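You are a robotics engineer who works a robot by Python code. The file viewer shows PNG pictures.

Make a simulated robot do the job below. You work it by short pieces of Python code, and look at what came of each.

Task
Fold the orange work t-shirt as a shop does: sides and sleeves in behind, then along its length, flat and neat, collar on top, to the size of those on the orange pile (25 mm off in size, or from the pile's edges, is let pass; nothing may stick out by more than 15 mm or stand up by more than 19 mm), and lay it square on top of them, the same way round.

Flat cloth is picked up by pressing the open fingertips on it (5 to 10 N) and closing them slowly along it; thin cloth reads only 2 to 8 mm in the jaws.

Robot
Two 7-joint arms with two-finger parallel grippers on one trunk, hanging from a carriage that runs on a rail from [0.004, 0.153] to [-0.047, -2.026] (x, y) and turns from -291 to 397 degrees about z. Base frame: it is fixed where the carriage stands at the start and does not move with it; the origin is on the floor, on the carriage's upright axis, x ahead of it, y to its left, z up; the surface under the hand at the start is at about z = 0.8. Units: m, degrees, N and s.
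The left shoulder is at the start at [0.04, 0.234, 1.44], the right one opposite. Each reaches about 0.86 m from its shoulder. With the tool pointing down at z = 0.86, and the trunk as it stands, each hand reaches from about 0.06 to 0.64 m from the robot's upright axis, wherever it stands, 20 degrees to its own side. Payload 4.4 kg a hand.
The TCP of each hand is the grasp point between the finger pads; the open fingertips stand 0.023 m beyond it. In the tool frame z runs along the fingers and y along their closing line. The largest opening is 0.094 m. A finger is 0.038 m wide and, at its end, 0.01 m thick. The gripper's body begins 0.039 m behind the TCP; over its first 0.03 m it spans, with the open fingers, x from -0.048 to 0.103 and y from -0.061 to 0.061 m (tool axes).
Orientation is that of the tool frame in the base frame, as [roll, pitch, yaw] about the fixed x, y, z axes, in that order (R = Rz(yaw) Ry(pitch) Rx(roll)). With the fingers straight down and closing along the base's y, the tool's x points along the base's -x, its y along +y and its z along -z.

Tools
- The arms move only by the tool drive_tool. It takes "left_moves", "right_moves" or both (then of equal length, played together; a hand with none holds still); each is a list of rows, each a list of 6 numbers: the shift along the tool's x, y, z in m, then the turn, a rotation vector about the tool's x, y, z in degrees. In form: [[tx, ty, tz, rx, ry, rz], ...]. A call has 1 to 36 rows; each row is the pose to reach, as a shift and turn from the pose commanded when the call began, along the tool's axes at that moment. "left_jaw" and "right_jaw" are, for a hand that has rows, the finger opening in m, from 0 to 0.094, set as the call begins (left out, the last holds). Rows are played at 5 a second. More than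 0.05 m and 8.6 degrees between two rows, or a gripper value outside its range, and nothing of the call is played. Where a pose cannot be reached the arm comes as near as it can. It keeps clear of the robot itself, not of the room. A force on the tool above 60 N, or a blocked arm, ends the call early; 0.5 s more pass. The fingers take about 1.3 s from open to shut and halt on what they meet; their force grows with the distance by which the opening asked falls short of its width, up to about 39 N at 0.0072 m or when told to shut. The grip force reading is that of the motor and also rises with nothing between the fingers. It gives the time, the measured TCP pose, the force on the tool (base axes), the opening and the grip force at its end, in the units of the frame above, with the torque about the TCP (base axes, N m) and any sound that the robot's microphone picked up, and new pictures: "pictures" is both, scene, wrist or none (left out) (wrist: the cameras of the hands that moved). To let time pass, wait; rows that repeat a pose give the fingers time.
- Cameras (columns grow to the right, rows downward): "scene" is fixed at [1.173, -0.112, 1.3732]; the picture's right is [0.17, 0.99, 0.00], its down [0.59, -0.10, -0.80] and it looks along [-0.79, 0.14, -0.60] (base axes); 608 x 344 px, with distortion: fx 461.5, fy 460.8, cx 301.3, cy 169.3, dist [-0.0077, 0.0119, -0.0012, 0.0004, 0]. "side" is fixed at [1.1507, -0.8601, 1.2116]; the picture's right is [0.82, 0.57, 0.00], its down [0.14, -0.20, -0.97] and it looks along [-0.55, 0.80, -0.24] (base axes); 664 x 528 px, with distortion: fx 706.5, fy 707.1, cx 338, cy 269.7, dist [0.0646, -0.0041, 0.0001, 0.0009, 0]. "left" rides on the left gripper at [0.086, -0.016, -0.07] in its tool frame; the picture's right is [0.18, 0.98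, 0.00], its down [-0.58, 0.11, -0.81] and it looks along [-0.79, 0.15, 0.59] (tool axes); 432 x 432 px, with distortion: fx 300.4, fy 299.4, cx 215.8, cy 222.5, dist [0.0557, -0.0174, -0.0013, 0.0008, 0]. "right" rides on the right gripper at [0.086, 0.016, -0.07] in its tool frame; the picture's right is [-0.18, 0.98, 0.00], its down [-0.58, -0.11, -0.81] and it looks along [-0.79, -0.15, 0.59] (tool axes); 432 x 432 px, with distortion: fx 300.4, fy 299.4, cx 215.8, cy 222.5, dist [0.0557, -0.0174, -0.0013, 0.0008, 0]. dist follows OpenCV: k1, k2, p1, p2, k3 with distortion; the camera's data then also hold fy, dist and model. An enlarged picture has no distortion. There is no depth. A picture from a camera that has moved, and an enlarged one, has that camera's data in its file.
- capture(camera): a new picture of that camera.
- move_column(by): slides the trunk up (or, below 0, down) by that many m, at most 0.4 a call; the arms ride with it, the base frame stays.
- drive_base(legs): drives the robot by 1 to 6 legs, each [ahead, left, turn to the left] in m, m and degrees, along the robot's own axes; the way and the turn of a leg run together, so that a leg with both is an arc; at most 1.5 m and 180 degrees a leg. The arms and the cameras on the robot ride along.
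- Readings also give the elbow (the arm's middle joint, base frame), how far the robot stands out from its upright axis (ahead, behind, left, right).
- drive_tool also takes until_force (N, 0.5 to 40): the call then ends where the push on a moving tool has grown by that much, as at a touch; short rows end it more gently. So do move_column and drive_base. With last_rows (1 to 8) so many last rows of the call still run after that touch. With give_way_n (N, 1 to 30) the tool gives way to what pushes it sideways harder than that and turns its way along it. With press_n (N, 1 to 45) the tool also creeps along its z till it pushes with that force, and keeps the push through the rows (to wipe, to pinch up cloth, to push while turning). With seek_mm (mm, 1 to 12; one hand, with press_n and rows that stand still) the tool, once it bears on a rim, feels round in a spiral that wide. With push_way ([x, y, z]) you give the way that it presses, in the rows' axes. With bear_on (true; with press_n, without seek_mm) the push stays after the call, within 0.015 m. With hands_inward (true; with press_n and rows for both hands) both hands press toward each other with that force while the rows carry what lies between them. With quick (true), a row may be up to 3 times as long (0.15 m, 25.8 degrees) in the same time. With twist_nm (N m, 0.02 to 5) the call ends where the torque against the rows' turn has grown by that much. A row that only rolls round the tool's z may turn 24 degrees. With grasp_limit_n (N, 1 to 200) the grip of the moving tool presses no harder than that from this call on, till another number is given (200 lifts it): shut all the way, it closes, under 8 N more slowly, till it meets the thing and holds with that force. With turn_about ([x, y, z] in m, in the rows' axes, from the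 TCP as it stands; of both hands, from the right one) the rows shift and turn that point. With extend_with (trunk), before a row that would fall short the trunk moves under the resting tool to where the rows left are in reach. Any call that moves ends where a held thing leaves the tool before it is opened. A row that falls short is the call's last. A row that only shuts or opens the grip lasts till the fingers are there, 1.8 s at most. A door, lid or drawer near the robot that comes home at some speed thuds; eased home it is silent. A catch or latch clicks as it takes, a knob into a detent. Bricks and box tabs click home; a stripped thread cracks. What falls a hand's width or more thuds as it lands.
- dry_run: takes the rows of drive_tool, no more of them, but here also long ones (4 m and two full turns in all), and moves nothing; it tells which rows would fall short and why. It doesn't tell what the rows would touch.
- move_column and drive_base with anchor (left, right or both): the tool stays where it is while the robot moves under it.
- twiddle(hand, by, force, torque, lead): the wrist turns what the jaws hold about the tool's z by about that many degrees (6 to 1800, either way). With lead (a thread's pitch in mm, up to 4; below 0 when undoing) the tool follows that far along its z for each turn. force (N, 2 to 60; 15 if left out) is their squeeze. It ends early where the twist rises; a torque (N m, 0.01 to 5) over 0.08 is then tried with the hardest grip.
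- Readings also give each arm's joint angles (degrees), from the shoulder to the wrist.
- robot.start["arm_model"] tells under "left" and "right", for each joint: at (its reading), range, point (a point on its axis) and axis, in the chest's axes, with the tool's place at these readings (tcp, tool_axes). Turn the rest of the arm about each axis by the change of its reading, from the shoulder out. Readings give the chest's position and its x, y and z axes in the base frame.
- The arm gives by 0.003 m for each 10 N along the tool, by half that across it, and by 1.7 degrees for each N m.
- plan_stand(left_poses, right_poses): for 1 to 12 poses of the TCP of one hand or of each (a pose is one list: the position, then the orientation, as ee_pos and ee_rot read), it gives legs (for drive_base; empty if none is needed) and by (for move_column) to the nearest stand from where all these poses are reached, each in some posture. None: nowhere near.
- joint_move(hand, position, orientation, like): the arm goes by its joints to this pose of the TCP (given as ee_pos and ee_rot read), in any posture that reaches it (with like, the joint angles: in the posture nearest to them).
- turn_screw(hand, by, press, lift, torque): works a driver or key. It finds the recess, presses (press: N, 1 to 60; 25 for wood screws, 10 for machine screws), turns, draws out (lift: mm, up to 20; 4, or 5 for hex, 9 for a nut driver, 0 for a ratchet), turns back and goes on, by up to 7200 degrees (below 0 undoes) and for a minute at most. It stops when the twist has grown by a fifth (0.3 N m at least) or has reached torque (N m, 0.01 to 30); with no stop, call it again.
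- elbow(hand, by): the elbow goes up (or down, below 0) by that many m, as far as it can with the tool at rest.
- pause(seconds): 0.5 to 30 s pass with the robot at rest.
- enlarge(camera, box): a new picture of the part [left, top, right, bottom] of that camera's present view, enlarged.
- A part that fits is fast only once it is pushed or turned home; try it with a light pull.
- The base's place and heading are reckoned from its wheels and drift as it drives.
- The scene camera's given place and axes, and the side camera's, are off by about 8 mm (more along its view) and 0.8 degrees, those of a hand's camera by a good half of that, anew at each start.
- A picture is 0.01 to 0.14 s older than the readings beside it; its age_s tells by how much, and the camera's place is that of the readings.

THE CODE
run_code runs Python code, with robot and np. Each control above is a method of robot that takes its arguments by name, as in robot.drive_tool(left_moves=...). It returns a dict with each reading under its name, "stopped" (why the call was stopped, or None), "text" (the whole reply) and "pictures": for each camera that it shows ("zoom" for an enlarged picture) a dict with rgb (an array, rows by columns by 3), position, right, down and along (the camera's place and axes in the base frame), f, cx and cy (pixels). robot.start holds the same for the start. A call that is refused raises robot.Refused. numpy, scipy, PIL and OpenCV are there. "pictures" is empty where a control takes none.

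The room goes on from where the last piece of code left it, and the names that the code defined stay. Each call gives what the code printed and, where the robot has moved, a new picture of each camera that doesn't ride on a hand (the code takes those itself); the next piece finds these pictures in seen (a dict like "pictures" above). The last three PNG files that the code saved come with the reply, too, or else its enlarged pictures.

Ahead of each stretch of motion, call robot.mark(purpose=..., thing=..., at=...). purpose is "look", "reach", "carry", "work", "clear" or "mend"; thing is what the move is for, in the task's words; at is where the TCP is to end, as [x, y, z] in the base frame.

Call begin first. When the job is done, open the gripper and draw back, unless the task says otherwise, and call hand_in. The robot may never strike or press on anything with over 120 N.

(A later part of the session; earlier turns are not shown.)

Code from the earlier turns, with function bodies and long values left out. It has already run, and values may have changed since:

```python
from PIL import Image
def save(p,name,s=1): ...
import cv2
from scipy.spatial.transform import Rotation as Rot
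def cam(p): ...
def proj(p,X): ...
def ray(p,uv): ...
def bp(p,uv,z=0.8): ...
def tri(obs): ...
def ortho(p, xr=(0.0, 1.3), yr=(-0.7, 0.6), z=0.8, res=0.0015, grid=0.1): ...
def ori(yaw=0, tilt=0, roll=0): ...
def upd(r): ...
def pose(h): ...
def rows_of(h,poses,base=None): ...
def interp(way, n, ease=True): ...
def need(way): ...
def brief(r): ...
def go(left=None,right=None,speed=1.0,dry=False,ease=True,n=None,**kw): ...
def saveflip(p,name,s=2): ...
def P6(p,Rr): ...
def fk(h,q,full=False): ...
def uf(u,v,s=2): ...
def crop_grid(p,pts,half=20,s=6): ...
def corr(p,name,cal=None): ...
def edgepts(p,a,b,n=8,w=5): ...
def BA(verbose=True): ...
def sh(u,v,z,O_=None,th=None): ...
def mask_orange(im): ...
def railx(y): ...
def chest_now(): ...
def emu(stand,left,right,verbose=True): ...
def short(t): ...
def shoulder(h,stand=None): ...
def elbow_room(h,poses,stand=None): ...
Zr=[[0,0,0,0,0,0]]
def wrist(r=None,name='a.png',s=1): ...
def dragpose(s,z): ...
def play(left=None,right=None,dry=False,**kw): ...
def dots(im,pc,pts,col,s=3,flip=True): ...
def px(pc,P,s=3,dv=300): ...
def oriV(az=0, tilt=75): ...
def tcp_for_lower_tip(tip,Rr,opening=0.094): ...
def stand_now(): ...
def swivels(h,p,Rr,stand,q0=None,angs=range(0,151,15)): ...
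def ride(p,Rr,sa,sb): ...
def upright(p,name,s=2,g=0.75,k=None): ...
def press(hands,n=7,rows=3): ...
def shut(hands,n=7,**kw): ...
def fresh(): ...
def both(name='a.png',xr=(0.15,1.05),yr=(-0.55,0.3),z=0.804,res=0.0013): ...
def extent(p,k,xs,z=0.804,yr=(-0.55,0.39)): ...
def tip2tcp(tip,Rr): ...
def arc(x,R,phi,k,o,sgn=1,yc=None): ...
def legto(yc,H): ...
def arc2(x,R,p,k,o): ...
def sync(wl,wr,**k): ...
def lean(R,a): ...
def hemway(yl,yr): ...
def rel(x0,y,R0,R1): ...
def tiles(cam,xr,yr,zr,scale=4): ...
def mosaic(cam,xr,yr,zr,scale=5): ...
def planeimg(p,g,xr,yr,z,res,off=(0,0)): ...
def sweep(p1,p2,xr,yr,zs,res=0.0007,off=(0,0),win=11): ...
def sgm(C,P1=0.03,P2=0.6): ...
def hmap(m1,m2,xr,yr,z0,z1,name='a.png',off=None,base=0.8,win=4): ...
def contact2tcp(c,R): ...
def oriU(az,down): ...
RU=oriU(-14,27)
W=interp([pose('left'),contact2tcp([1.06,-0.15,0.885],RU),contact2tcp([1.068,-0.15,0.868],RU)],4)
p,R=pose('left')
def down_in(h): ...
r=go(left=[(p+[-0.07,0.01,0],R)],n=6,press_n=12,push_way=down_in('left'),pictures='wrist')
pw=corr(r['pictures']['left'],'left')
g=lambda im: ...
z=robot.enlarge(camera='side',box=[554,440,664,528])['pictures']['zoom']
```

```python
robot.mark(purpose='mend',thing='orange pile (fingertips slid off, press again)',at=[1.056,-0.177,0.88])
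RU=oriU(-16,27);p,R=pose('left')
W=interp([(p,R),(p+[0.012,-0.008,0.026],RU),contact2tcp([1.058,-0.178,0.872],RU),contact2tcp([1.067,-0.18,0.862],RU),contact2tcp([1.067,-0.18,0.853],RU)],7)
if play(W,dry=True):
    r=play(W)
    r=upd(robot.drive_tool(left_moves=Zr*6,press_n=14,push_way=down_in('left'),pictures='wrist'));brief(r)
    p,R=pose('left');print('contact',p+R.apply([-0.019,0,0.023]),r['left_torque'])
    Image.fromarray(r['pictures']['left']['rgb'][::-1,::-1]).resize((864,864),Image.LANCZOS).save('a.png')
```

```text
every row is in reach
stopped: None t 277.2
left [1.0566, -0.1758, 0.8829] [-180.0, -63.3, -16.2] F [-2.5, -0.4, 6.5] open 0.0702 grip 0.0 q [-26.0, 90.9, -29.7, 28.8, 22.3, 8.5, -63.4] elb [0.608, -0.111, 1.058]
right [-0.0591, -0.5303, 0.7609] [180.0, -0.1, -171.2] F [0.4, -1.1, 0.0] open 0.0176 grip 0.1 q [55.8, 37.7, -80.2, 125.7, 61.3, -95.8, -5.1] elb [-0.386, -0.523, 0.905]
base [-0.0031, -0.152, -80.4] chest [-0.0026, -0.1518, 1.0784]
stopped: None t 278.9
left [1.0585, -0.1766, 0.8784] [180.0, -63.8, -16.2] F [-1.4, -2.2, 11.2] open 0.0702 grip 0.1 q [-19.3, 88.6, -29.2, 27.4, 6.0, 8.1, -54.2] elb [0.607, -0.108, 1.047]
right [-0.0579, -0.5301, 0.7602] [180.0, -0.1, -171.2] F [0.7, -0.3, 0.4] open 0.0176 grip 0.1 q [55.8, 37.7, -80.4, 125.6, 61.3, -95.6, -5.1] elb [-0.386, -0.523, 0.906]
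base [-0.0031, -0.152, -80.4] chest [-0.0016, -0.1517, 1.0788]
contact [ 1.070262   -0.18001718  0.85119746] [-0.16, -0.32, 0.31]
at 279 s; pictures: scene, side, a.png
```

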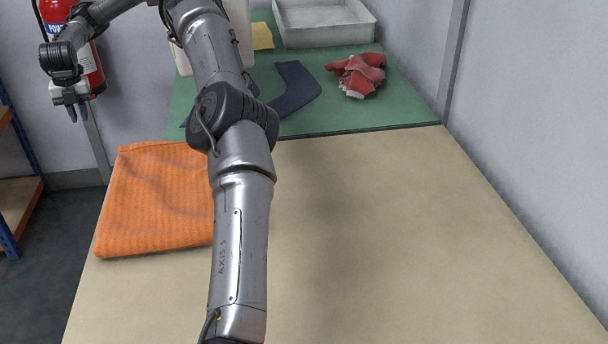

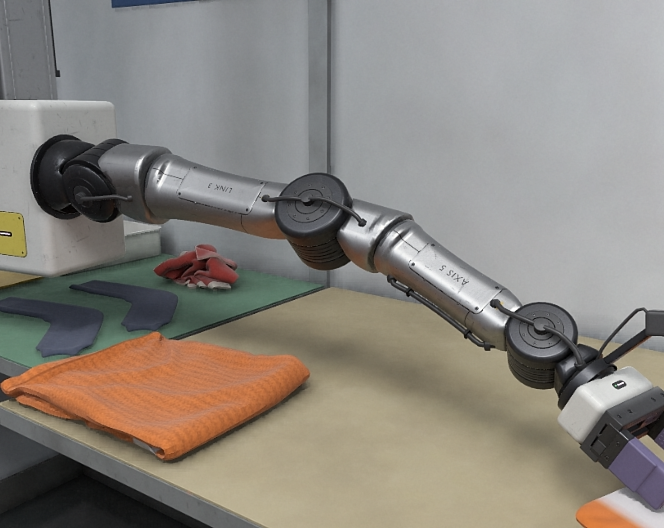

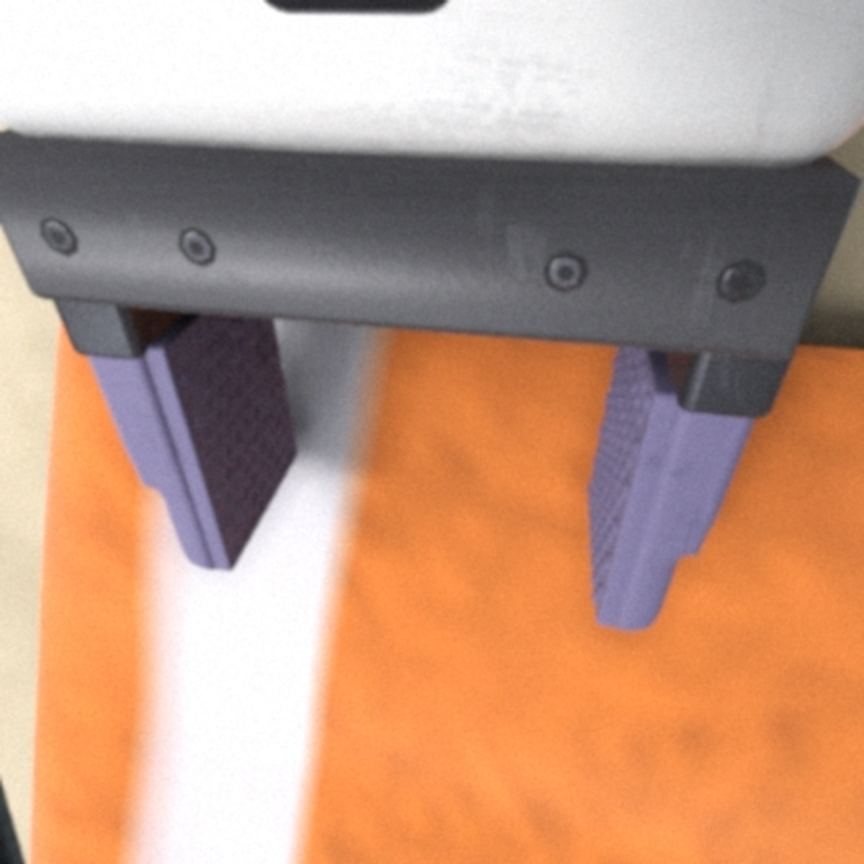

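```python
robot.mark(purpose='carry',thing='orange pile (drawn within reach)',at=[1.005,-0.177,0.878])
p,R=pose('left')
r=go(left=[(p+[-0.05,0.0,0],R)],n=7,press_n=14,push_way=down_in('left'),pictures='wrist')
print(r['left_torque'])
Image.fromarray(r['pictures']['left']['rgb'][::-1,::-1]).resize((864,864),Image.LANCZOS).save('a.png')
z=robot.enlarge(camera='side',box=[484,384,664,528])['pictures']['zoom'];Image.fromarray(g(z['rgb'])).save('b.png')
```

```text
stopped: None t 280.6
left [1.0064, -0.177, 0.8721] [179.9, -63.1, -16.0] F [-3.5, -1.9, 4.1] open 0.0702 grip 0.0 q [-4.0, 103.3, -70.0, 56.6, 134.7, 15.2, -159.2] elb [0.603, -0.106, 1.136]
right [-0.0588, -0.5298, 0.7605] [180.0, -0.1, -171.2] F [1.0, -1.0, 0.3] open 0.0176 grip 0.1 q [55.8, 37.7, -80.3, 125.6, 61.3, -95.7, -5.1] elb [-0.386, -0.523, 0.906]
base [-0.0031, -0.152, -80.4] chest [-0.0023, -0.1516, 1.079]
[-0.18, -0.36, 0.4]
at 281 s; pictures: scene, side, a.png, b.png
```

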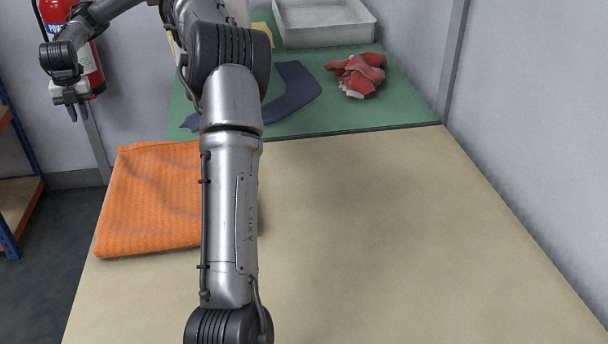

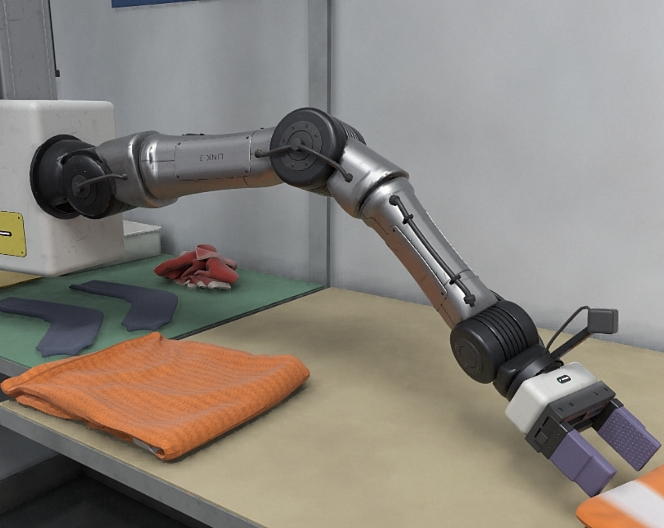

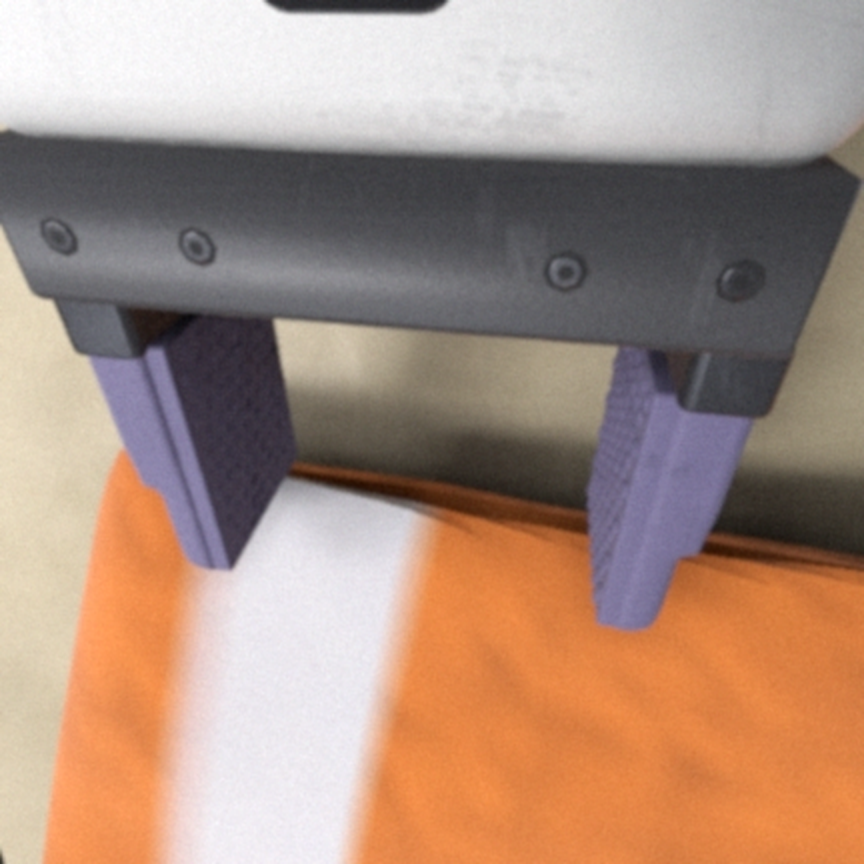

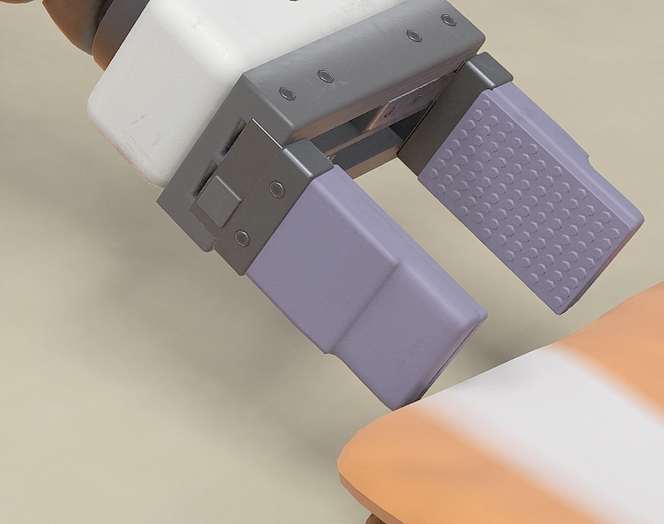

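```python
AZ=-19.0;nv=np.array([np.cos(np.radians(AZ)),np.sin(np.radians(AZ)),0]);mid=np.array([1.052,-0.108,0])
RV=oriV(AZ,5);print(RV.as_matrix().round(2))
p,R=pose('left')
pre=mid-0.058*nv+[0,0,0.8625+0.08]
way=[(p+[-0.02,0.005,0.03],R),(pre,RV)]
W=interp([(p,R)]+way,int(np.ceil(need([(p,R)]+way)*1.33)));print(len(W),elbow_room('left',W))
ins=(mid+0.012*nv+[0,0,0.8625],RV)
play(W,dry=True)
emu((-0.1516,-80.4,0.999),[(q-[0,0,0.08],Rq) for q,Rq in W]+[ins],None);print(elbow_room('left',[ins],(-0.1516,-80.4,0.999)))
```

```text
[[-0.33 -0.94  0.08]
 [-0.95  0.32 -0.03]
 [-0.   -0.09 -1.  ]]
18 reach max 0.752, elbow y max 0.023, z min 0.863
left hand would fall short: row 12, 13, 14, 15, 16, 17, 18 (row 12: the arm is stretched; short by 0.007 m and 7.0 degrees; no clear posture reaches the last pose from here; with extend_with the robot looks for a place from which the rows are in reach)
(-0.1516, -80.4, 0.999) left hand would fall short: row 12, 13, 14, 15, 16, 17, 18, 19 (row 12: the arm is stretched; short by 0.007 m and 8.0 degrees; no clear posture reaches the last pose from here; with extend_with the robot looks for a place from which the rows are in reach)
reach max 0.817, elbow y max -0.128, z min 1.012
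at 281 s; pictures: scene, side
```

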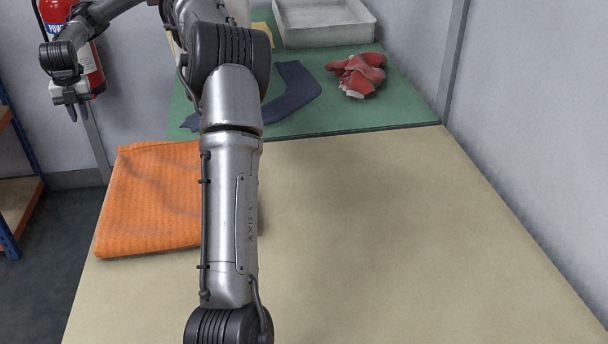

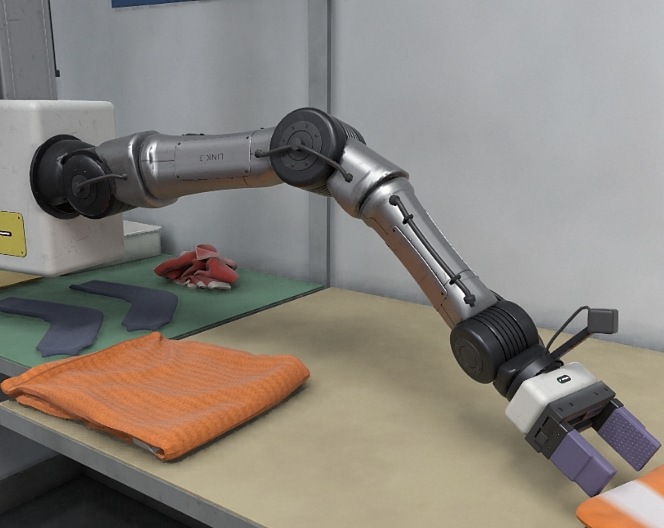

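```python
RV=oriV(AZ,85);print(RV.as_matrix().round(2))
way=[(p+[-0.02,0.005,0.03],R),(pre,RV)]
W=interp([(p,R)]+way,int(np.ceil(need([(p,R)]+way)*1.33)));print(len(W),elbow_room('left',W))
ins=(mid+0.012*nv+[0,0,0.8625],RV)
play(W,dry=True)
emu((-0.1516,-80.4,0.999),[(q-[0,0,0.08],Rq) for q,Rq in W]+[ins],None);print(elbow_room('left',[ins],(-0.1516,-80.4,0.999)))
for stand in((-0.30,0,1.28),(-0.25,-10,1.28),(-0.2,-20,1.25)):
    w=[(np.array([0.6,0.0,1.0]),oriV(-10,88)),(np.array([0.42,0.09,0.95]),oriV(0,88)),(np.array([0.41,0.09,0.865]),oriV(0,85)),(np.array([0.38,0.09,0.86]),oriV(0,55))]
    emu(stand,w,None);print(elbow_room('left',w,stand))
```

```text
[[-0.33 -0.08  0.94]
 [-0.95  0.03 -0.32]
 [-0.   -1.   -0.09]]
16 reach max 0.632, elbow y max 0.061, z min 0.852
left hand would fall short: row 10, 11, 12, 13, 14, 15, 16 (row 10: joint 1, 7 at its end (1 is at the shoulder); short by 0.007 m and 8.0 degrees; another posture of the arm reaches the last pose; with extend_with the robot looks for a place from which the rows are in reach)
(-0.1516, -80.4, 0.999) left hand would fall short: row 10, 11, 12, 13, 14, 15, 16, 17 (row 10: joint 1, 7 at its end (1 is at the shoulder); short by 0.007 m and 8.0 degrees; another posture of the arm reaches the last pose; with extend_with the robot looks for a place from which the rows are in reach)
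reach max 0.693, elbow y max -0.045, z min 0.877
(-0.3, 0, 1.28) left hand would fall short: row 1, 2, 3, 4 (row 1: joint 5, 7 at its end (1 is at the shoulder); short by 0.609 m and 96.0 degrees; another posture of the arm reaches the last pose; with extend_with the robot looks for a place from which the rows are in reach)
reach max 0.500, elbow y max 0.287, z min 0.908
(-0.25, -10, 1.28) left hand would fall short: row 1, 2, 3, 4 (row 1: joint 5, 7 at its end (1 is at the shoulder); short by 0.555 m and 91.0 degrees; another posture of the arm reaches the last pose; with extend_with the robot looks for a place from which the rows are in reach)
reach max 0.461, elbow y max 0.323, z min 0.909
(-0.2, -20, 1.25) left hand would fall short: row 1, 2, 3, 4 (row 1: joint 5, 7 at its end (1 is at the shoulder); short by 0.506 m and 87.0 degrees; another posture of the arm reaches the last pose; with extend_with the robot looks for a place from which the rows are in reach)
reach max 0.409, elbow y max 0.357, z min 0.875
at 281 s; pictures: scene, side
```

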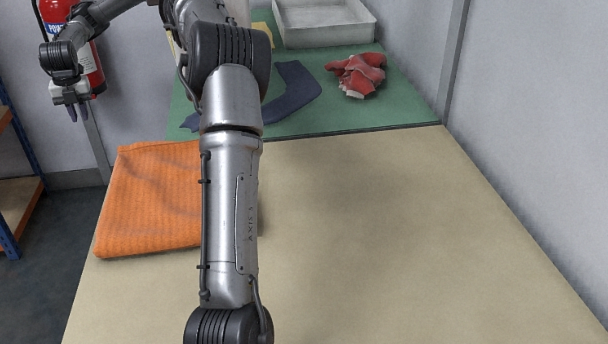

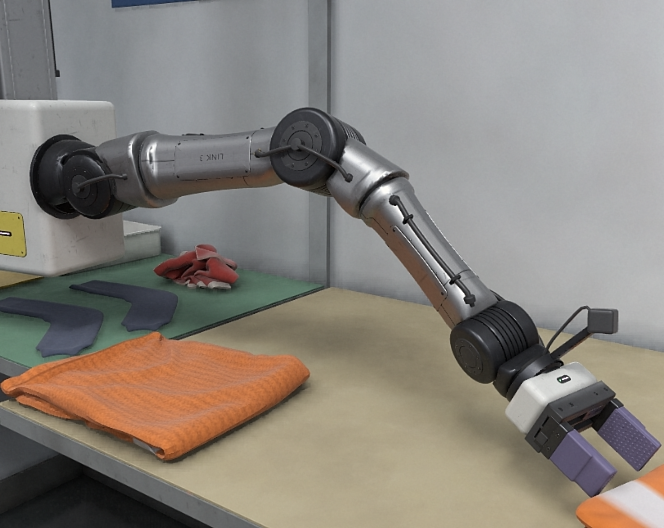

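```python
def oriW(az=0,tilt=85): return Rot.from_euler('z',az,degrees=True)*Rot.from_euler('y',-tilt,degrees=True)*ori(-90)
def rel_rows(seq):
    # seq of (stand,(p,R)) -> poses in the present stand that are the same relative to the chest
    c0,R0_=chest_now();out=[]
    for (yc,H,zs),(q,Rq) in seq:
        c1=np.array([railx(yc),yc,zs]);T=R0_*Rot.from_euler('z',H,degrees=True).inv();out.append((c0+T.apply(np.array(q,float)-c1),T*Rq))
    return out
RV=oriW(AZ,85)
way=[(p+[-0.02,0.005,0.03],R),(pre,RV)]
W=interp([(p,R)]+way,int(np.ceil(need([(p,R)]+way)*1.33)));print(len(W),elbow_room('left',W))
play(W,dry=True)
S0=(-0.1516,-80.4,1.079);S1=(-0.1516,-80.4,0.999);S2=(-0.1516,-80.4,1.2)
ins=(mid+0.012*nv+[0,0,0.8625],RV)
hold=(np.array([0.72,-0.02,1.03]),oriW(-10,90))
seq=[(S0,way[0]),(S0,way[1]),(S1,ins),(S1,(ins[0]+[-0.01,0,0.03],oriW(AZ,90))),(S2,(np.array([0.85,-0.05,1.05]),oriW(-15,90))),(S2,hold)]
for a in(0.25,0.5,0.75,1): seq.append(((-0.1516-0.15*a,-80.4*(1-a),1.2),hold))
S3=(-0.3016,0,1.2)
seq+=[(S3,(np.array([0.43,0.09,0.95]),oriW(0,90))),(S3,(np.array([0.41,0.09,0.865]),oriW(0,85))),(S3,(np.array([0.39,0.09,0.86]),oriW(0,55)))]
play(rel_rows(seq),dry=True)
for s_,w_ in seq: print(np.round(s_,2),elbow_room('left',[w_],s_))
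```

```text
16 reach max 0.632, elbow y max 0.061, z min 0.861
every row is in reach
every row is in reach
[ -0.15 -80.4    1.08] reach max 0.622, elbow y max 0.022, z min 0.862
[ -0.15 -80.4    1.08] reach max 0.633, elbow y max 0.061, z min 0.863
[ -0.15 -80.4    1.  ] reach max 0.693, elbow y max -0.045, z min 0.877
[ -0.15 -80.4    1.  ] reach max 0.680, elbow y max -0.015, z min 0.855
[ -0.15 -80.4    1.2 ] reach max 0.504, elbow y max 0.163, z min 0.882
[ -0.15 -80.4    1.2 ] reach max 0.401, elbow y max 0.208, z min 0.837
[ -0.19 -60.3    1.2 ] reach max 0.398, elbow y max 0.238, z min 0.837
[ -0.23 -40.2    1.2 ] reach max 0.427, elbow y max 0.247, z min 0.845
[ -0.26 -20.1    1.2 ] reach max 0.484, elbow y max 0.231, z min 0.865
[-0.3 -0.   1.2] reach max 0.559, elbow y max 0.185, z min 0.904
[-0.3  0.   1.2] reach max 0.377, elbow y max 0.298, z min 0.825
[-0.3  0.   1.2] reach max 0.417, elbow y max 0.287, z min 0.828
[-0.3  0.   1.2] reach max 0.369, elbow y max 0.299, z min 0.825
at 281 s; pictures: scene, side
```

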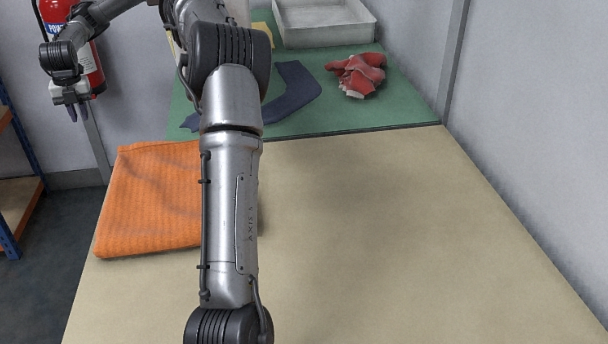

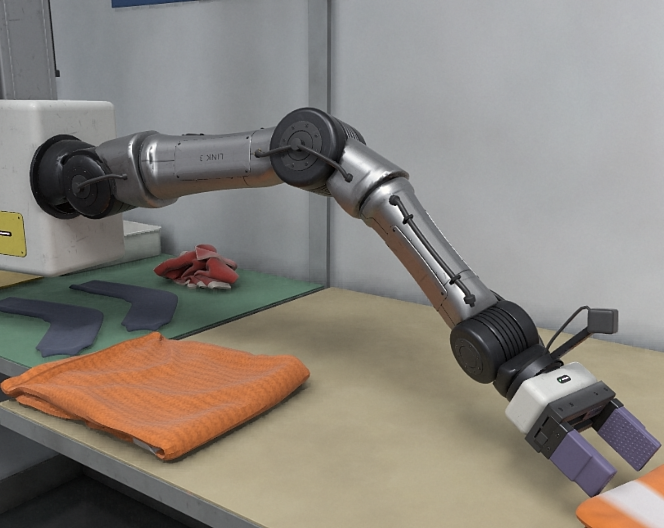

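```python
robot.mark(purpose='reach',thing='edge of the two upper shirts of the orange pile',at=[float(v) for v in ins[0]])
r=play(W,left_jaw=0.094,pictures='wrist')
pw=corr(r['pictures']['left'],'left')
Image.fromarray(g(np.rot90(pw['rgb'],1))).resize((864,864),Image.LANCZOS).save('a.png')
```

```text
stopped: None t 284.9
left [0.9962, -0.0884, 0.9406] [95.0, 0.0, 71.1] F [-4.0, -1.8, -0.4] open 0.094 grip 0.1 q [27.9, 108.6, -103.6, 62.1, 131.1, 41.5, -69.8] elb [0.586, -0.044, 1.157]
right [-0.0597, -0.5301, 0.7604] [180.0, -0.1, -171.2] F [1.2, -1.3, -0.5] open 0.0176 grip 0.1 q [55.7, 37.7, -80.4, 125.5, 61.1, -95.6, -5.2] elb [-0.386, -0.523, 0.907]
base [-0.0031, -0.152, -80.4] chest [-0.0029, -0.1517, 1.0799]
at 285 s; pictures: scene, side, a.png
```

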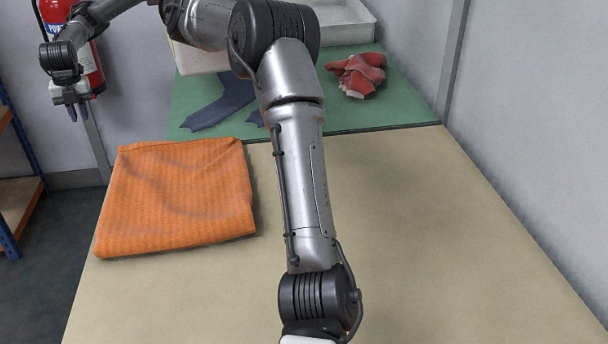

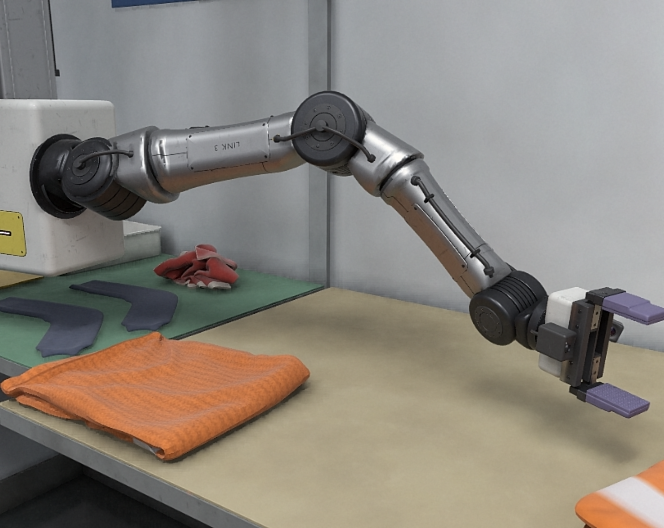

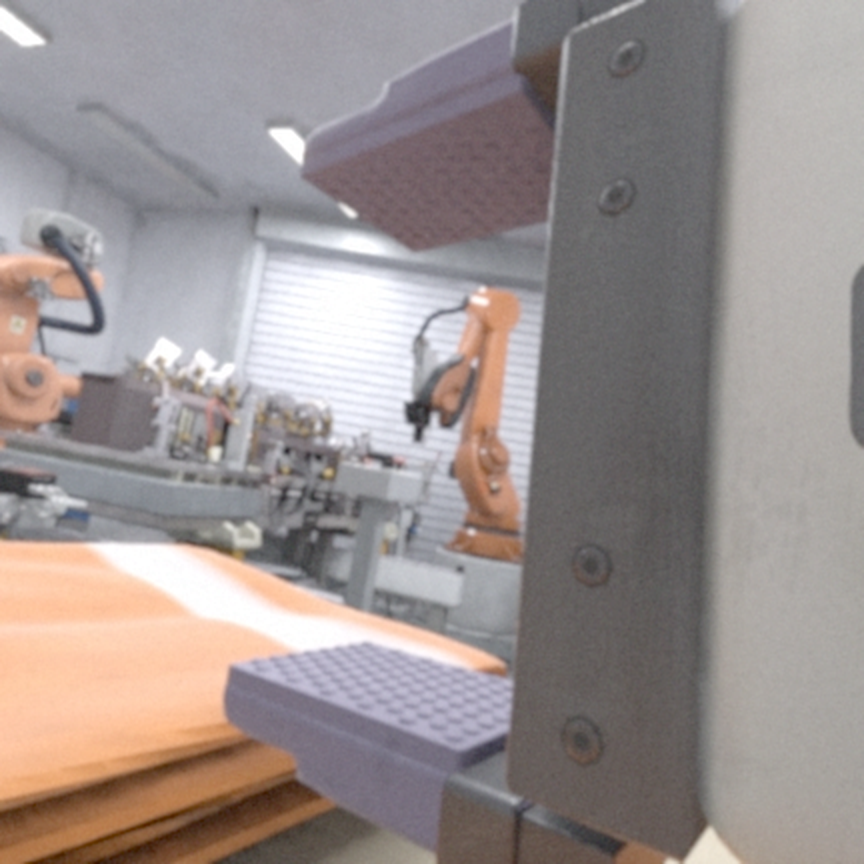

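```python
r=upd(robot.move_column(by=-0.076));brief(r)
pw=corr(robot.capture(camera='left')['pictures']['left'],'left')
im=pw['rgb'].copy()
tv=np.array([-nv[1],nv[0],0])
im=np.ascontiguousarray(cv2.resize(g(im),None,fx=3,fy=3,interpolation=cv2.INTER_CUBIC))
for dn,zz,col in((0,0.856,(255,0,0)),(0,0.8187,(0,255,0)),(0,0.80,(0,0,255)),(0.03,0.80,(0,255,255)),(0.05,0.80,(255,0,255))):
    P=np.array([mid+dn*nv+s*tv+[0,0,zz] for s in np.arange(-0.16,0.1,0.01)])
    for u,v in proj(pw,P): cv2.circle(im,(int(u*3+1),int(v*3+1)),2,col,-1)
Image.fromarray(np.rot90(im,1)).save('a.png')
z=robot.enlarge(camera='side',box=[444,330,664,528])['pictures']['zoom'];Image.fromarray(g(z['rgb'])).save('b.png')
```

```text
stopped: None t 286.4
left [0.9959, -0.089, 0.8649] [95.0, 0.0, 71.1] F [-2.9, -2.2, 1.0] open 0.094 grip 0.0 q [28.6, 108.8, -103.7, 62.4, 131.0, 41.3, -70.3] elb [0.586, -0.043, 1.081]
right [-0.0596, -0.5301, 0.6852] [-179.9, -0.1, -171.3] F [-0.6, -1.2, -1.1] open 0.0176 grip 0.1 q [55.7, 37.7, -80.2, 125.7, 61.2, -95.7, -5.1] elb [-0.386, -0.523, 0.83]
base [-0.0031, -0.152, -80.4] chest [-0.0028, -0.1518, 1.0037]
at 286 s; pictures: scene, side, a.png, b.png
```

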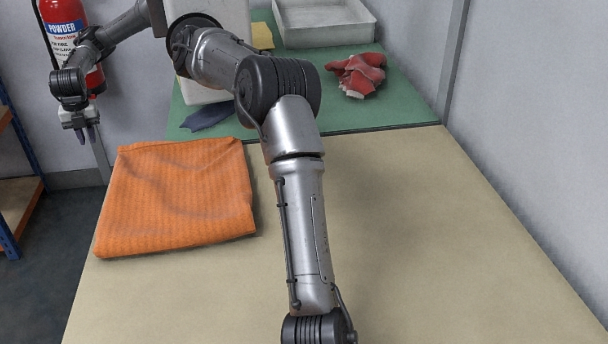

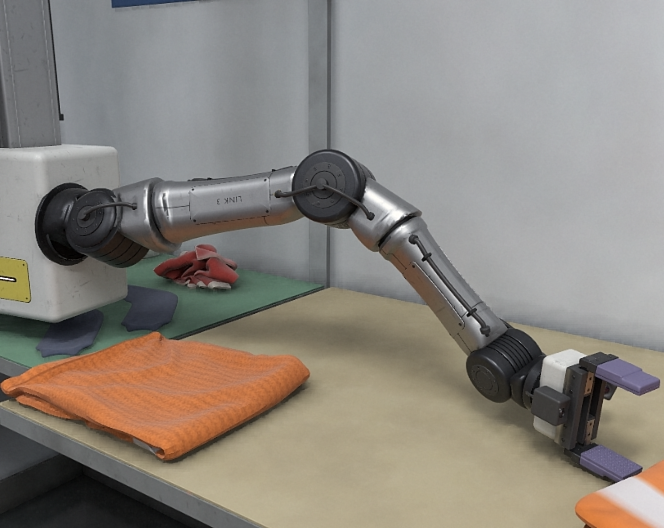

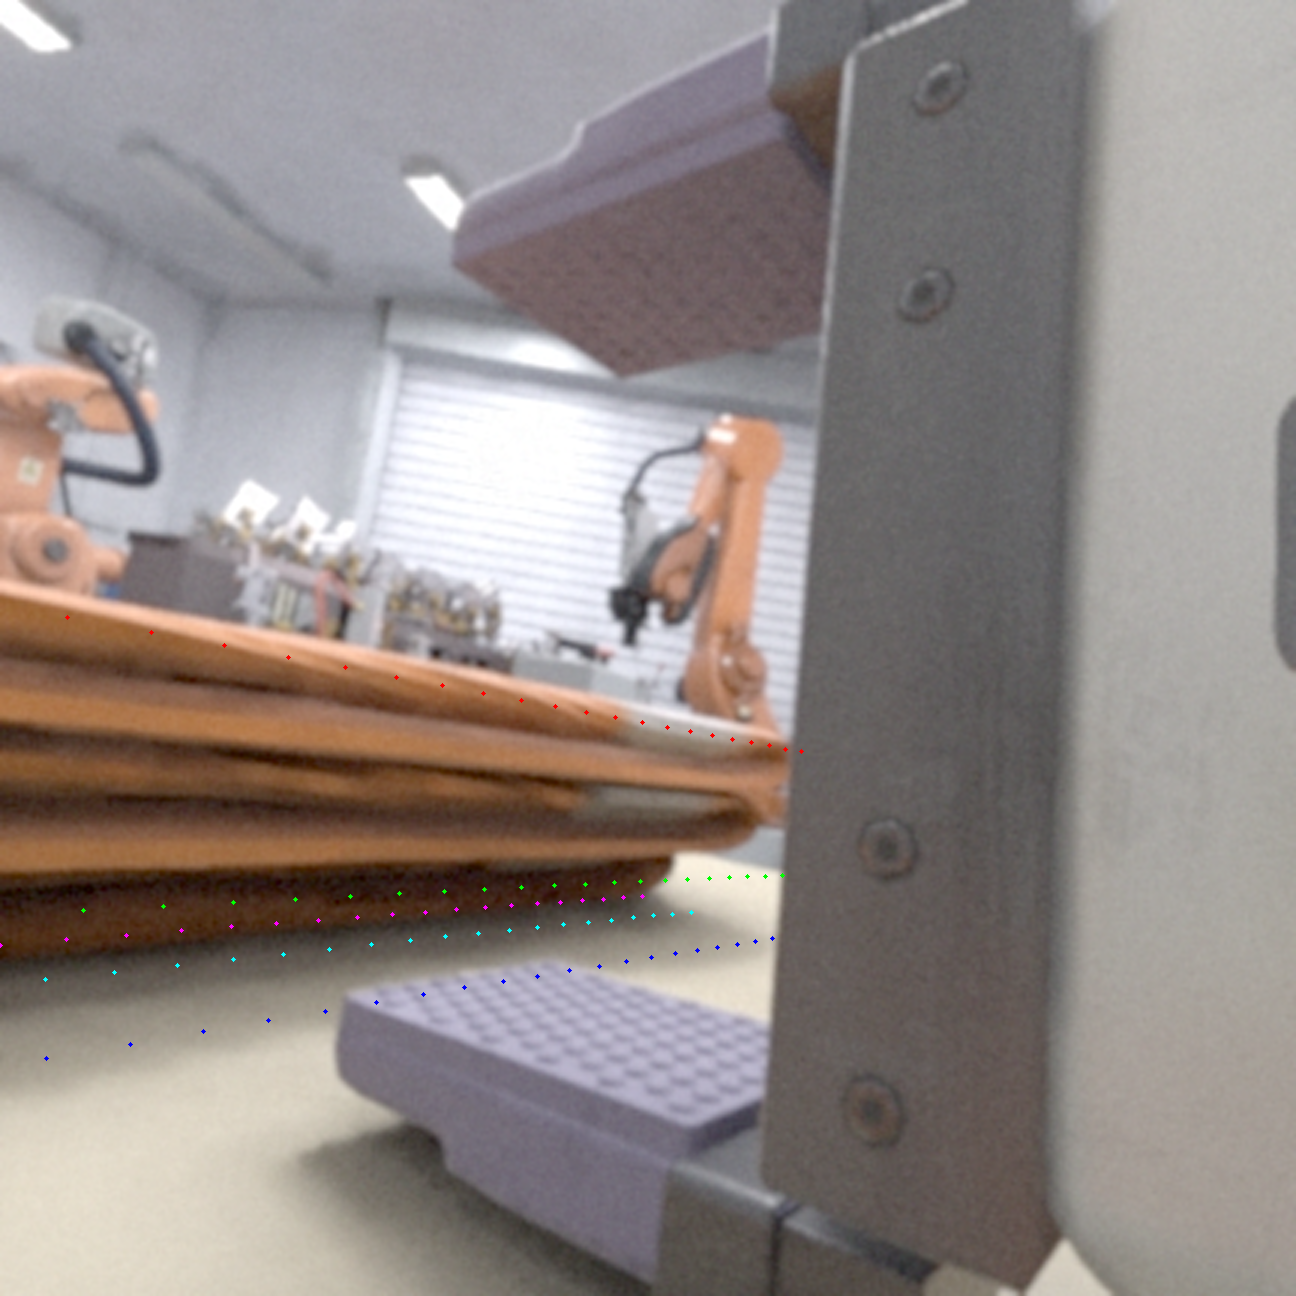

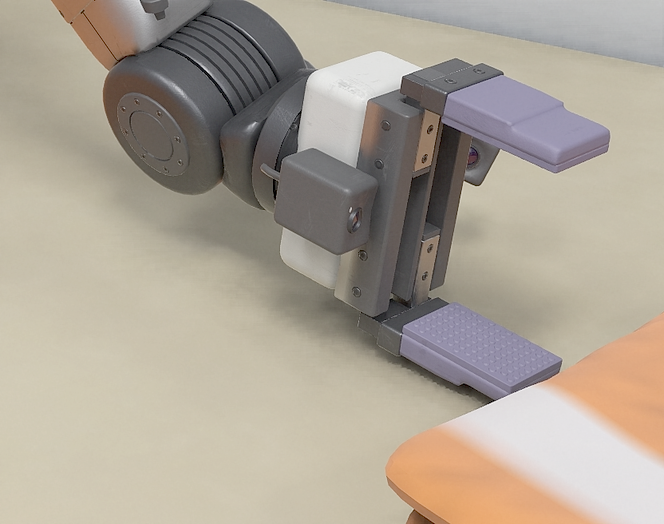

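```python
ins=(mid+0.013*nv+[0,0,0.864],RV)
W=interp([pose('left'),ins],5)
if play(W,dry=True):
    r=play(W,pictures='wrist');print(r['left_torque'])
    F0=np.array(r['left_ft_force']);T0=np.array(r['left_torque'])
    i1=g(np.rot90(r['pictures']['left']['rgb'],1))
    r=upd(robot.drive_tool(left_moves=Zr*4,left_jaw=0,pictures='wrist'));brief(r);print(r['left_torque'],r.get('sound'))
    Image.fromarray(np.hstack([i1,g(np.rot90(r['pictures']['left']['rgb'],1))])).resize((1296,648),Image.LANCZOS).save('a.png')
    z=robot.enlarge(camera='side',box=[444,330,664,528])['pictures']['zoom'];Image.fromarray(g(z['rgb'])).save('b.png')
```

```text
every row is in reach
stopped: None t 287.9
left [1.0639, -0.1118, 0.8638] [95.1, 0.0, 71.1] F [-5.5, -1.8, 1.7] open 0.0938 grip 0.0 q [26.7, 92.6, -104.3, 28.0, 114.2, 29.8, -44.2] elb [0.605, -0.09, 0.988]
right [-0.06, -0.5293, 0.6844] [-180.0, -0.1, -171.2] F [-0.1, -1.1, 0.1] open 0.0176 grip 0.1 q [55.6, 37.7, -80.3, 125.6, 61.1, -95.7, -5.1] elb [-0.386, -0.523, 0.83]
base [-0.0031, -0.152, -80.4] chest [-0.0031, -0.1514, 1.0037]
[-0.06, 0.09, 0.33]
stopped: None t 293.6
left [1.0635, -0.1127, 0.8627] [95.2, 0.0, 71.1] F [-2.2, -1.4, -1.2] open 0.0342 grip 38.9 q [26.8, 92.7, -104.1, 28.3, 114.4, 29.7, -44.6] elb [0.605, -0.09, 0.989]
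right [-0.0601, -0.5297, 0.6845] [-180.0, -0.1, -171.2] F [0.0, -0.9, 0.0] open 0.0176 grip 0.1 q [55.6, 37.7, -80.3, 125.6, 61.1, -95.7, -5.1] elb [-0.386, -0.523, 0.83]
base [-0.0031, -0.152, -80.4] chest [-0.0032, -0.1517, 1.0037]
[-0.11, 0.24, 0.16] None
at 294 s; pictures: scene, side, a.png, b.png
```

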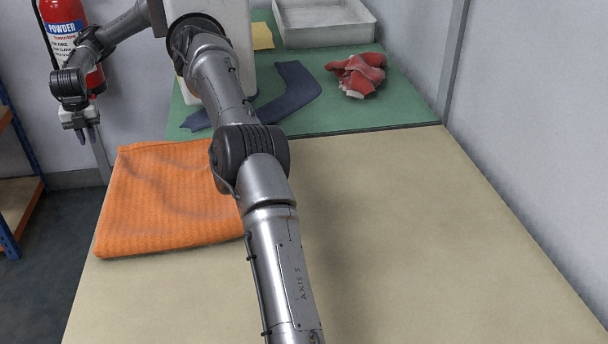

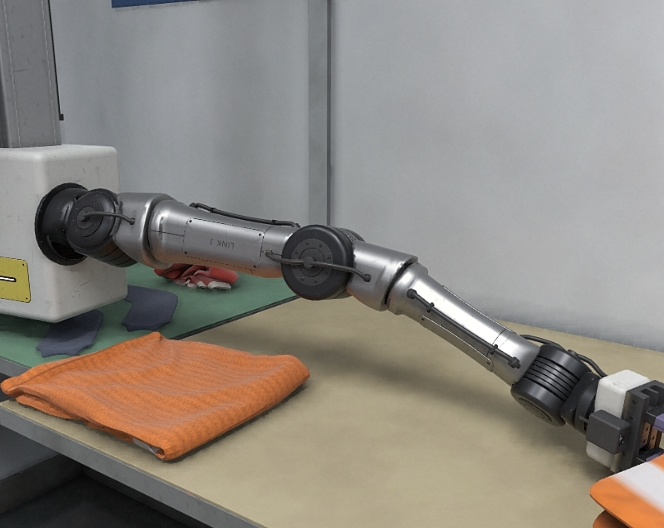

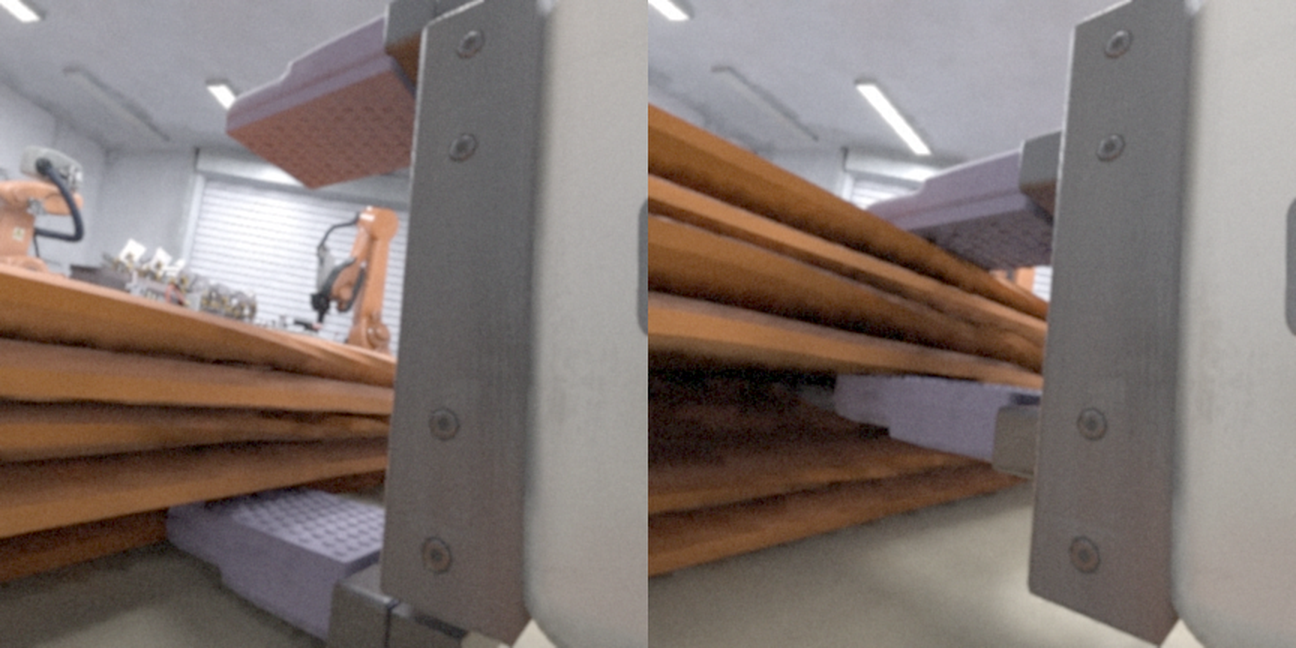

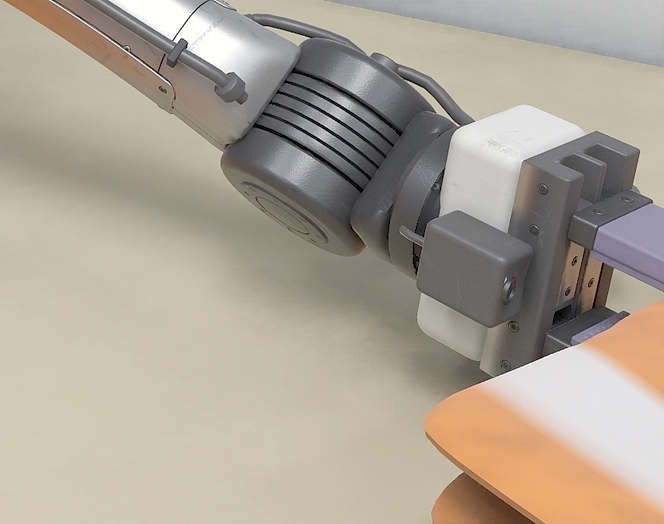

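```python
robot.mark(purpose='carry',thing='two upper shirts of the orange pile (brought within reach)',at=[0.41,0.09,0.865])
p,R=pose('left')
r=go(left=[(p+[-0.004,0.001,0.02],oriW(AZ,88)),(p-0.04*nv+[0,0,0.05],oriW(AZ,91))],n=6,pictures='wrist');print(r['left_torque'],r.get('sound'))
Image.fromarray(g(np.rot90(r['pictures']['left']['rgb'],1))).resize((864,864),Image.LANCZOS).save('a.png')
z=robot.enlarge(camera='side',box=[444,330,664,528])['pictures']['zoom'];Image.fromarray(g(z['rgb'])).save('b.png')
```

```text
stopped: None t 296.0
left [1.0257, -0.0993, 0.9126] [89.3, -0.1, 70.9] F [-2.8, -1.8, -0.9] open 0.0342 grip 38.6 q [30.1, 107.4, -99.7, 53.5, 127.4, 38.5, -68.1] elb [0.589, -0.047, 1.073]
right [-0.0603, -0.5296, 0.6844] [-180.0, -0.1, -171.2] F [0.1, -1.3, 0.2] open 0.0176 grip 0.0 q [55.6, 37.7, -80.3, 125.6, 61.1, -95.7, -5.1] elb [-0.386, -0.523, 0.83]
base [-0.0031, -0.152, -80.4] chest [-0.0033, -0.1516, 1.0037]
[0.12, 0.56, 0.05] None
at 297 s; pictures: scene, side, a.png, b.png
```

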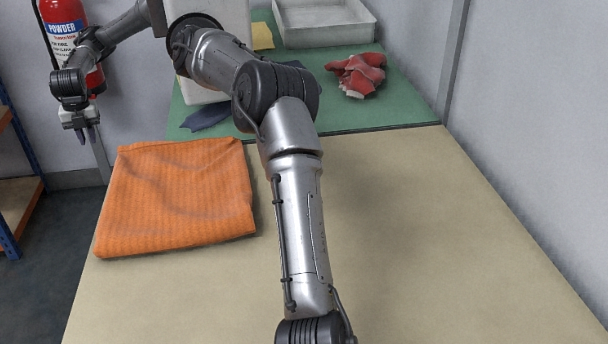

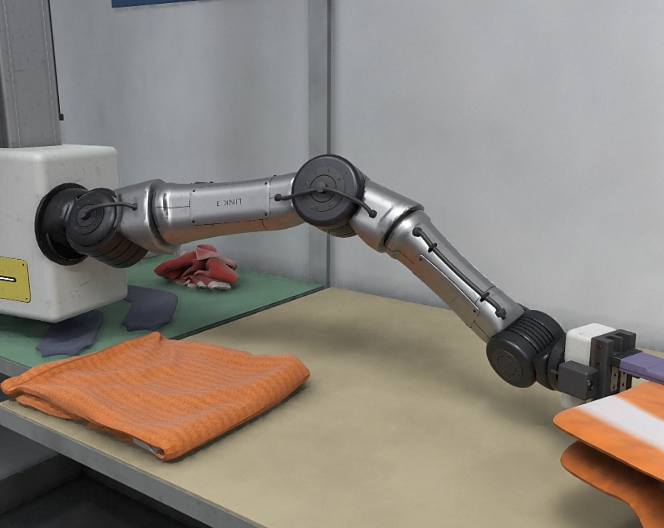

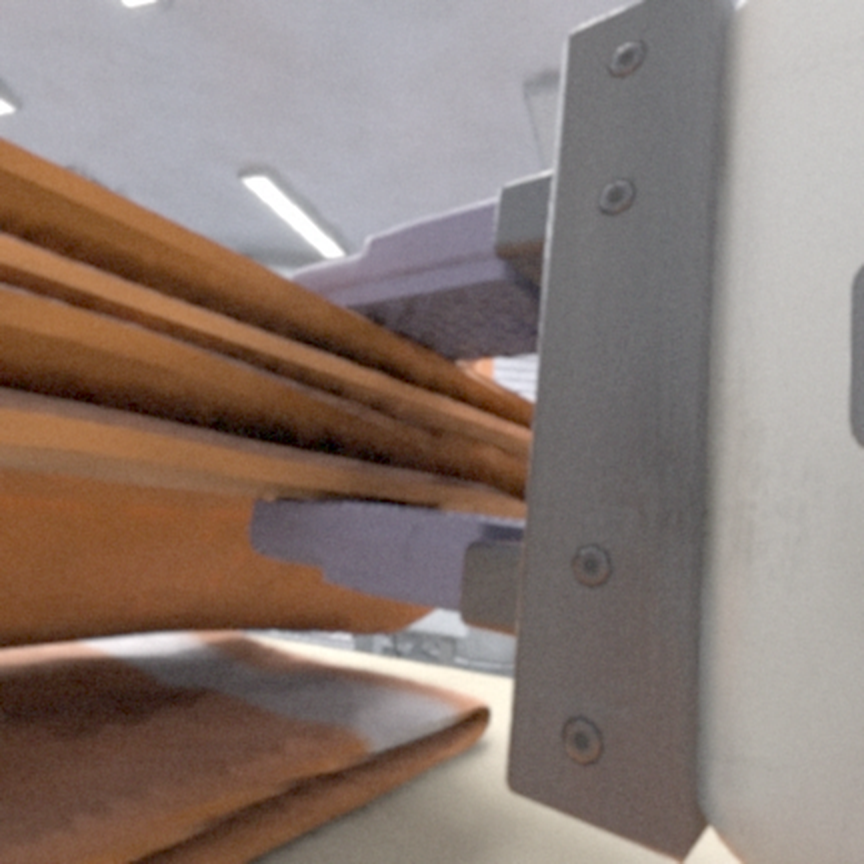

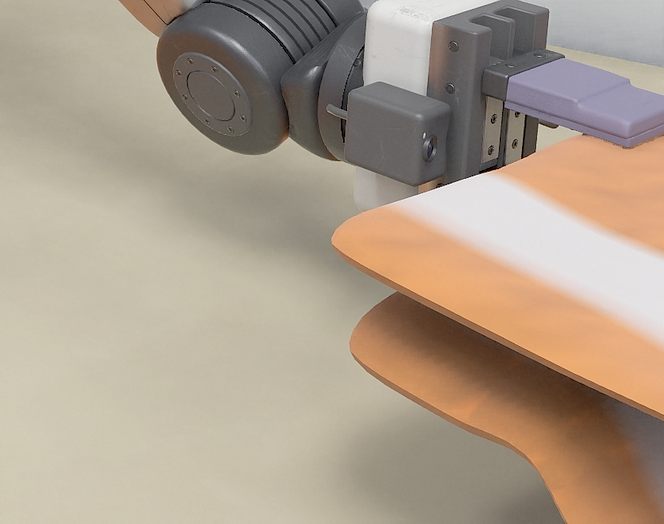

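```python
z=robot.enlarge(camera='side',box=[534,400,664,528])['pictures']['zoom'];Image.fromarray(g(z['rgb'])).resize((int(z['rgb'].shape[1]*1.5),int(z['rgb'].shape[0]*1.5)),Image.LANCZOS).save('b.png')
zs_=corr(z,'side')
pw=corr(robot.capture(camera='left')['pictures']['left'],'left')
im=np.ascontiguousarray(cv2.resize(g(pw['rgb']),None,fx=3,fy=3,interpolation=cv2.INTER_CUBIC))
p,R=pose('left')
c0=p-0.0*nv
for zz,col in((p[2]-0.018,(0,255,0)),(0.82,(255,0,0))):
    P=np.array([[*(c0[:2]+dn*nv[:2]-0.165*tv[:2]),zz] for dn in np.arange(0,0.28,0.02)]+[[*(c0[:2]+0.27*nv[:2]+s*tv[:2]),zz] for s in np.arange(-0.165,0.17,0.02)])
    for u,v in proj(pw,P): cv2.circle(im,(int(u*3+1),int(v*3+1)),3,col,-1)
Image.fromarray(np.rot90(im,1)).save('a.png')
sd=corr(robot.capture(camera='side')['pictures']['side'],'side')
print(proj(sd,[[1.04,-0.272,0.815],[0.97,-0.255,0.93],[0.97,-0.255,0.905],[1.07,-0.29,0.93],[1.07,-0.29,0.905]]))
```

```text
[[614.97027194 565.88537146]
 [549.3601411  414.052319  ]
 [547.43258799 439.34545871]
 [662.22153724 463.19055623]
 [658.99588543 492.00926271]]
at 300 s; pictures: b.png, a.png
```

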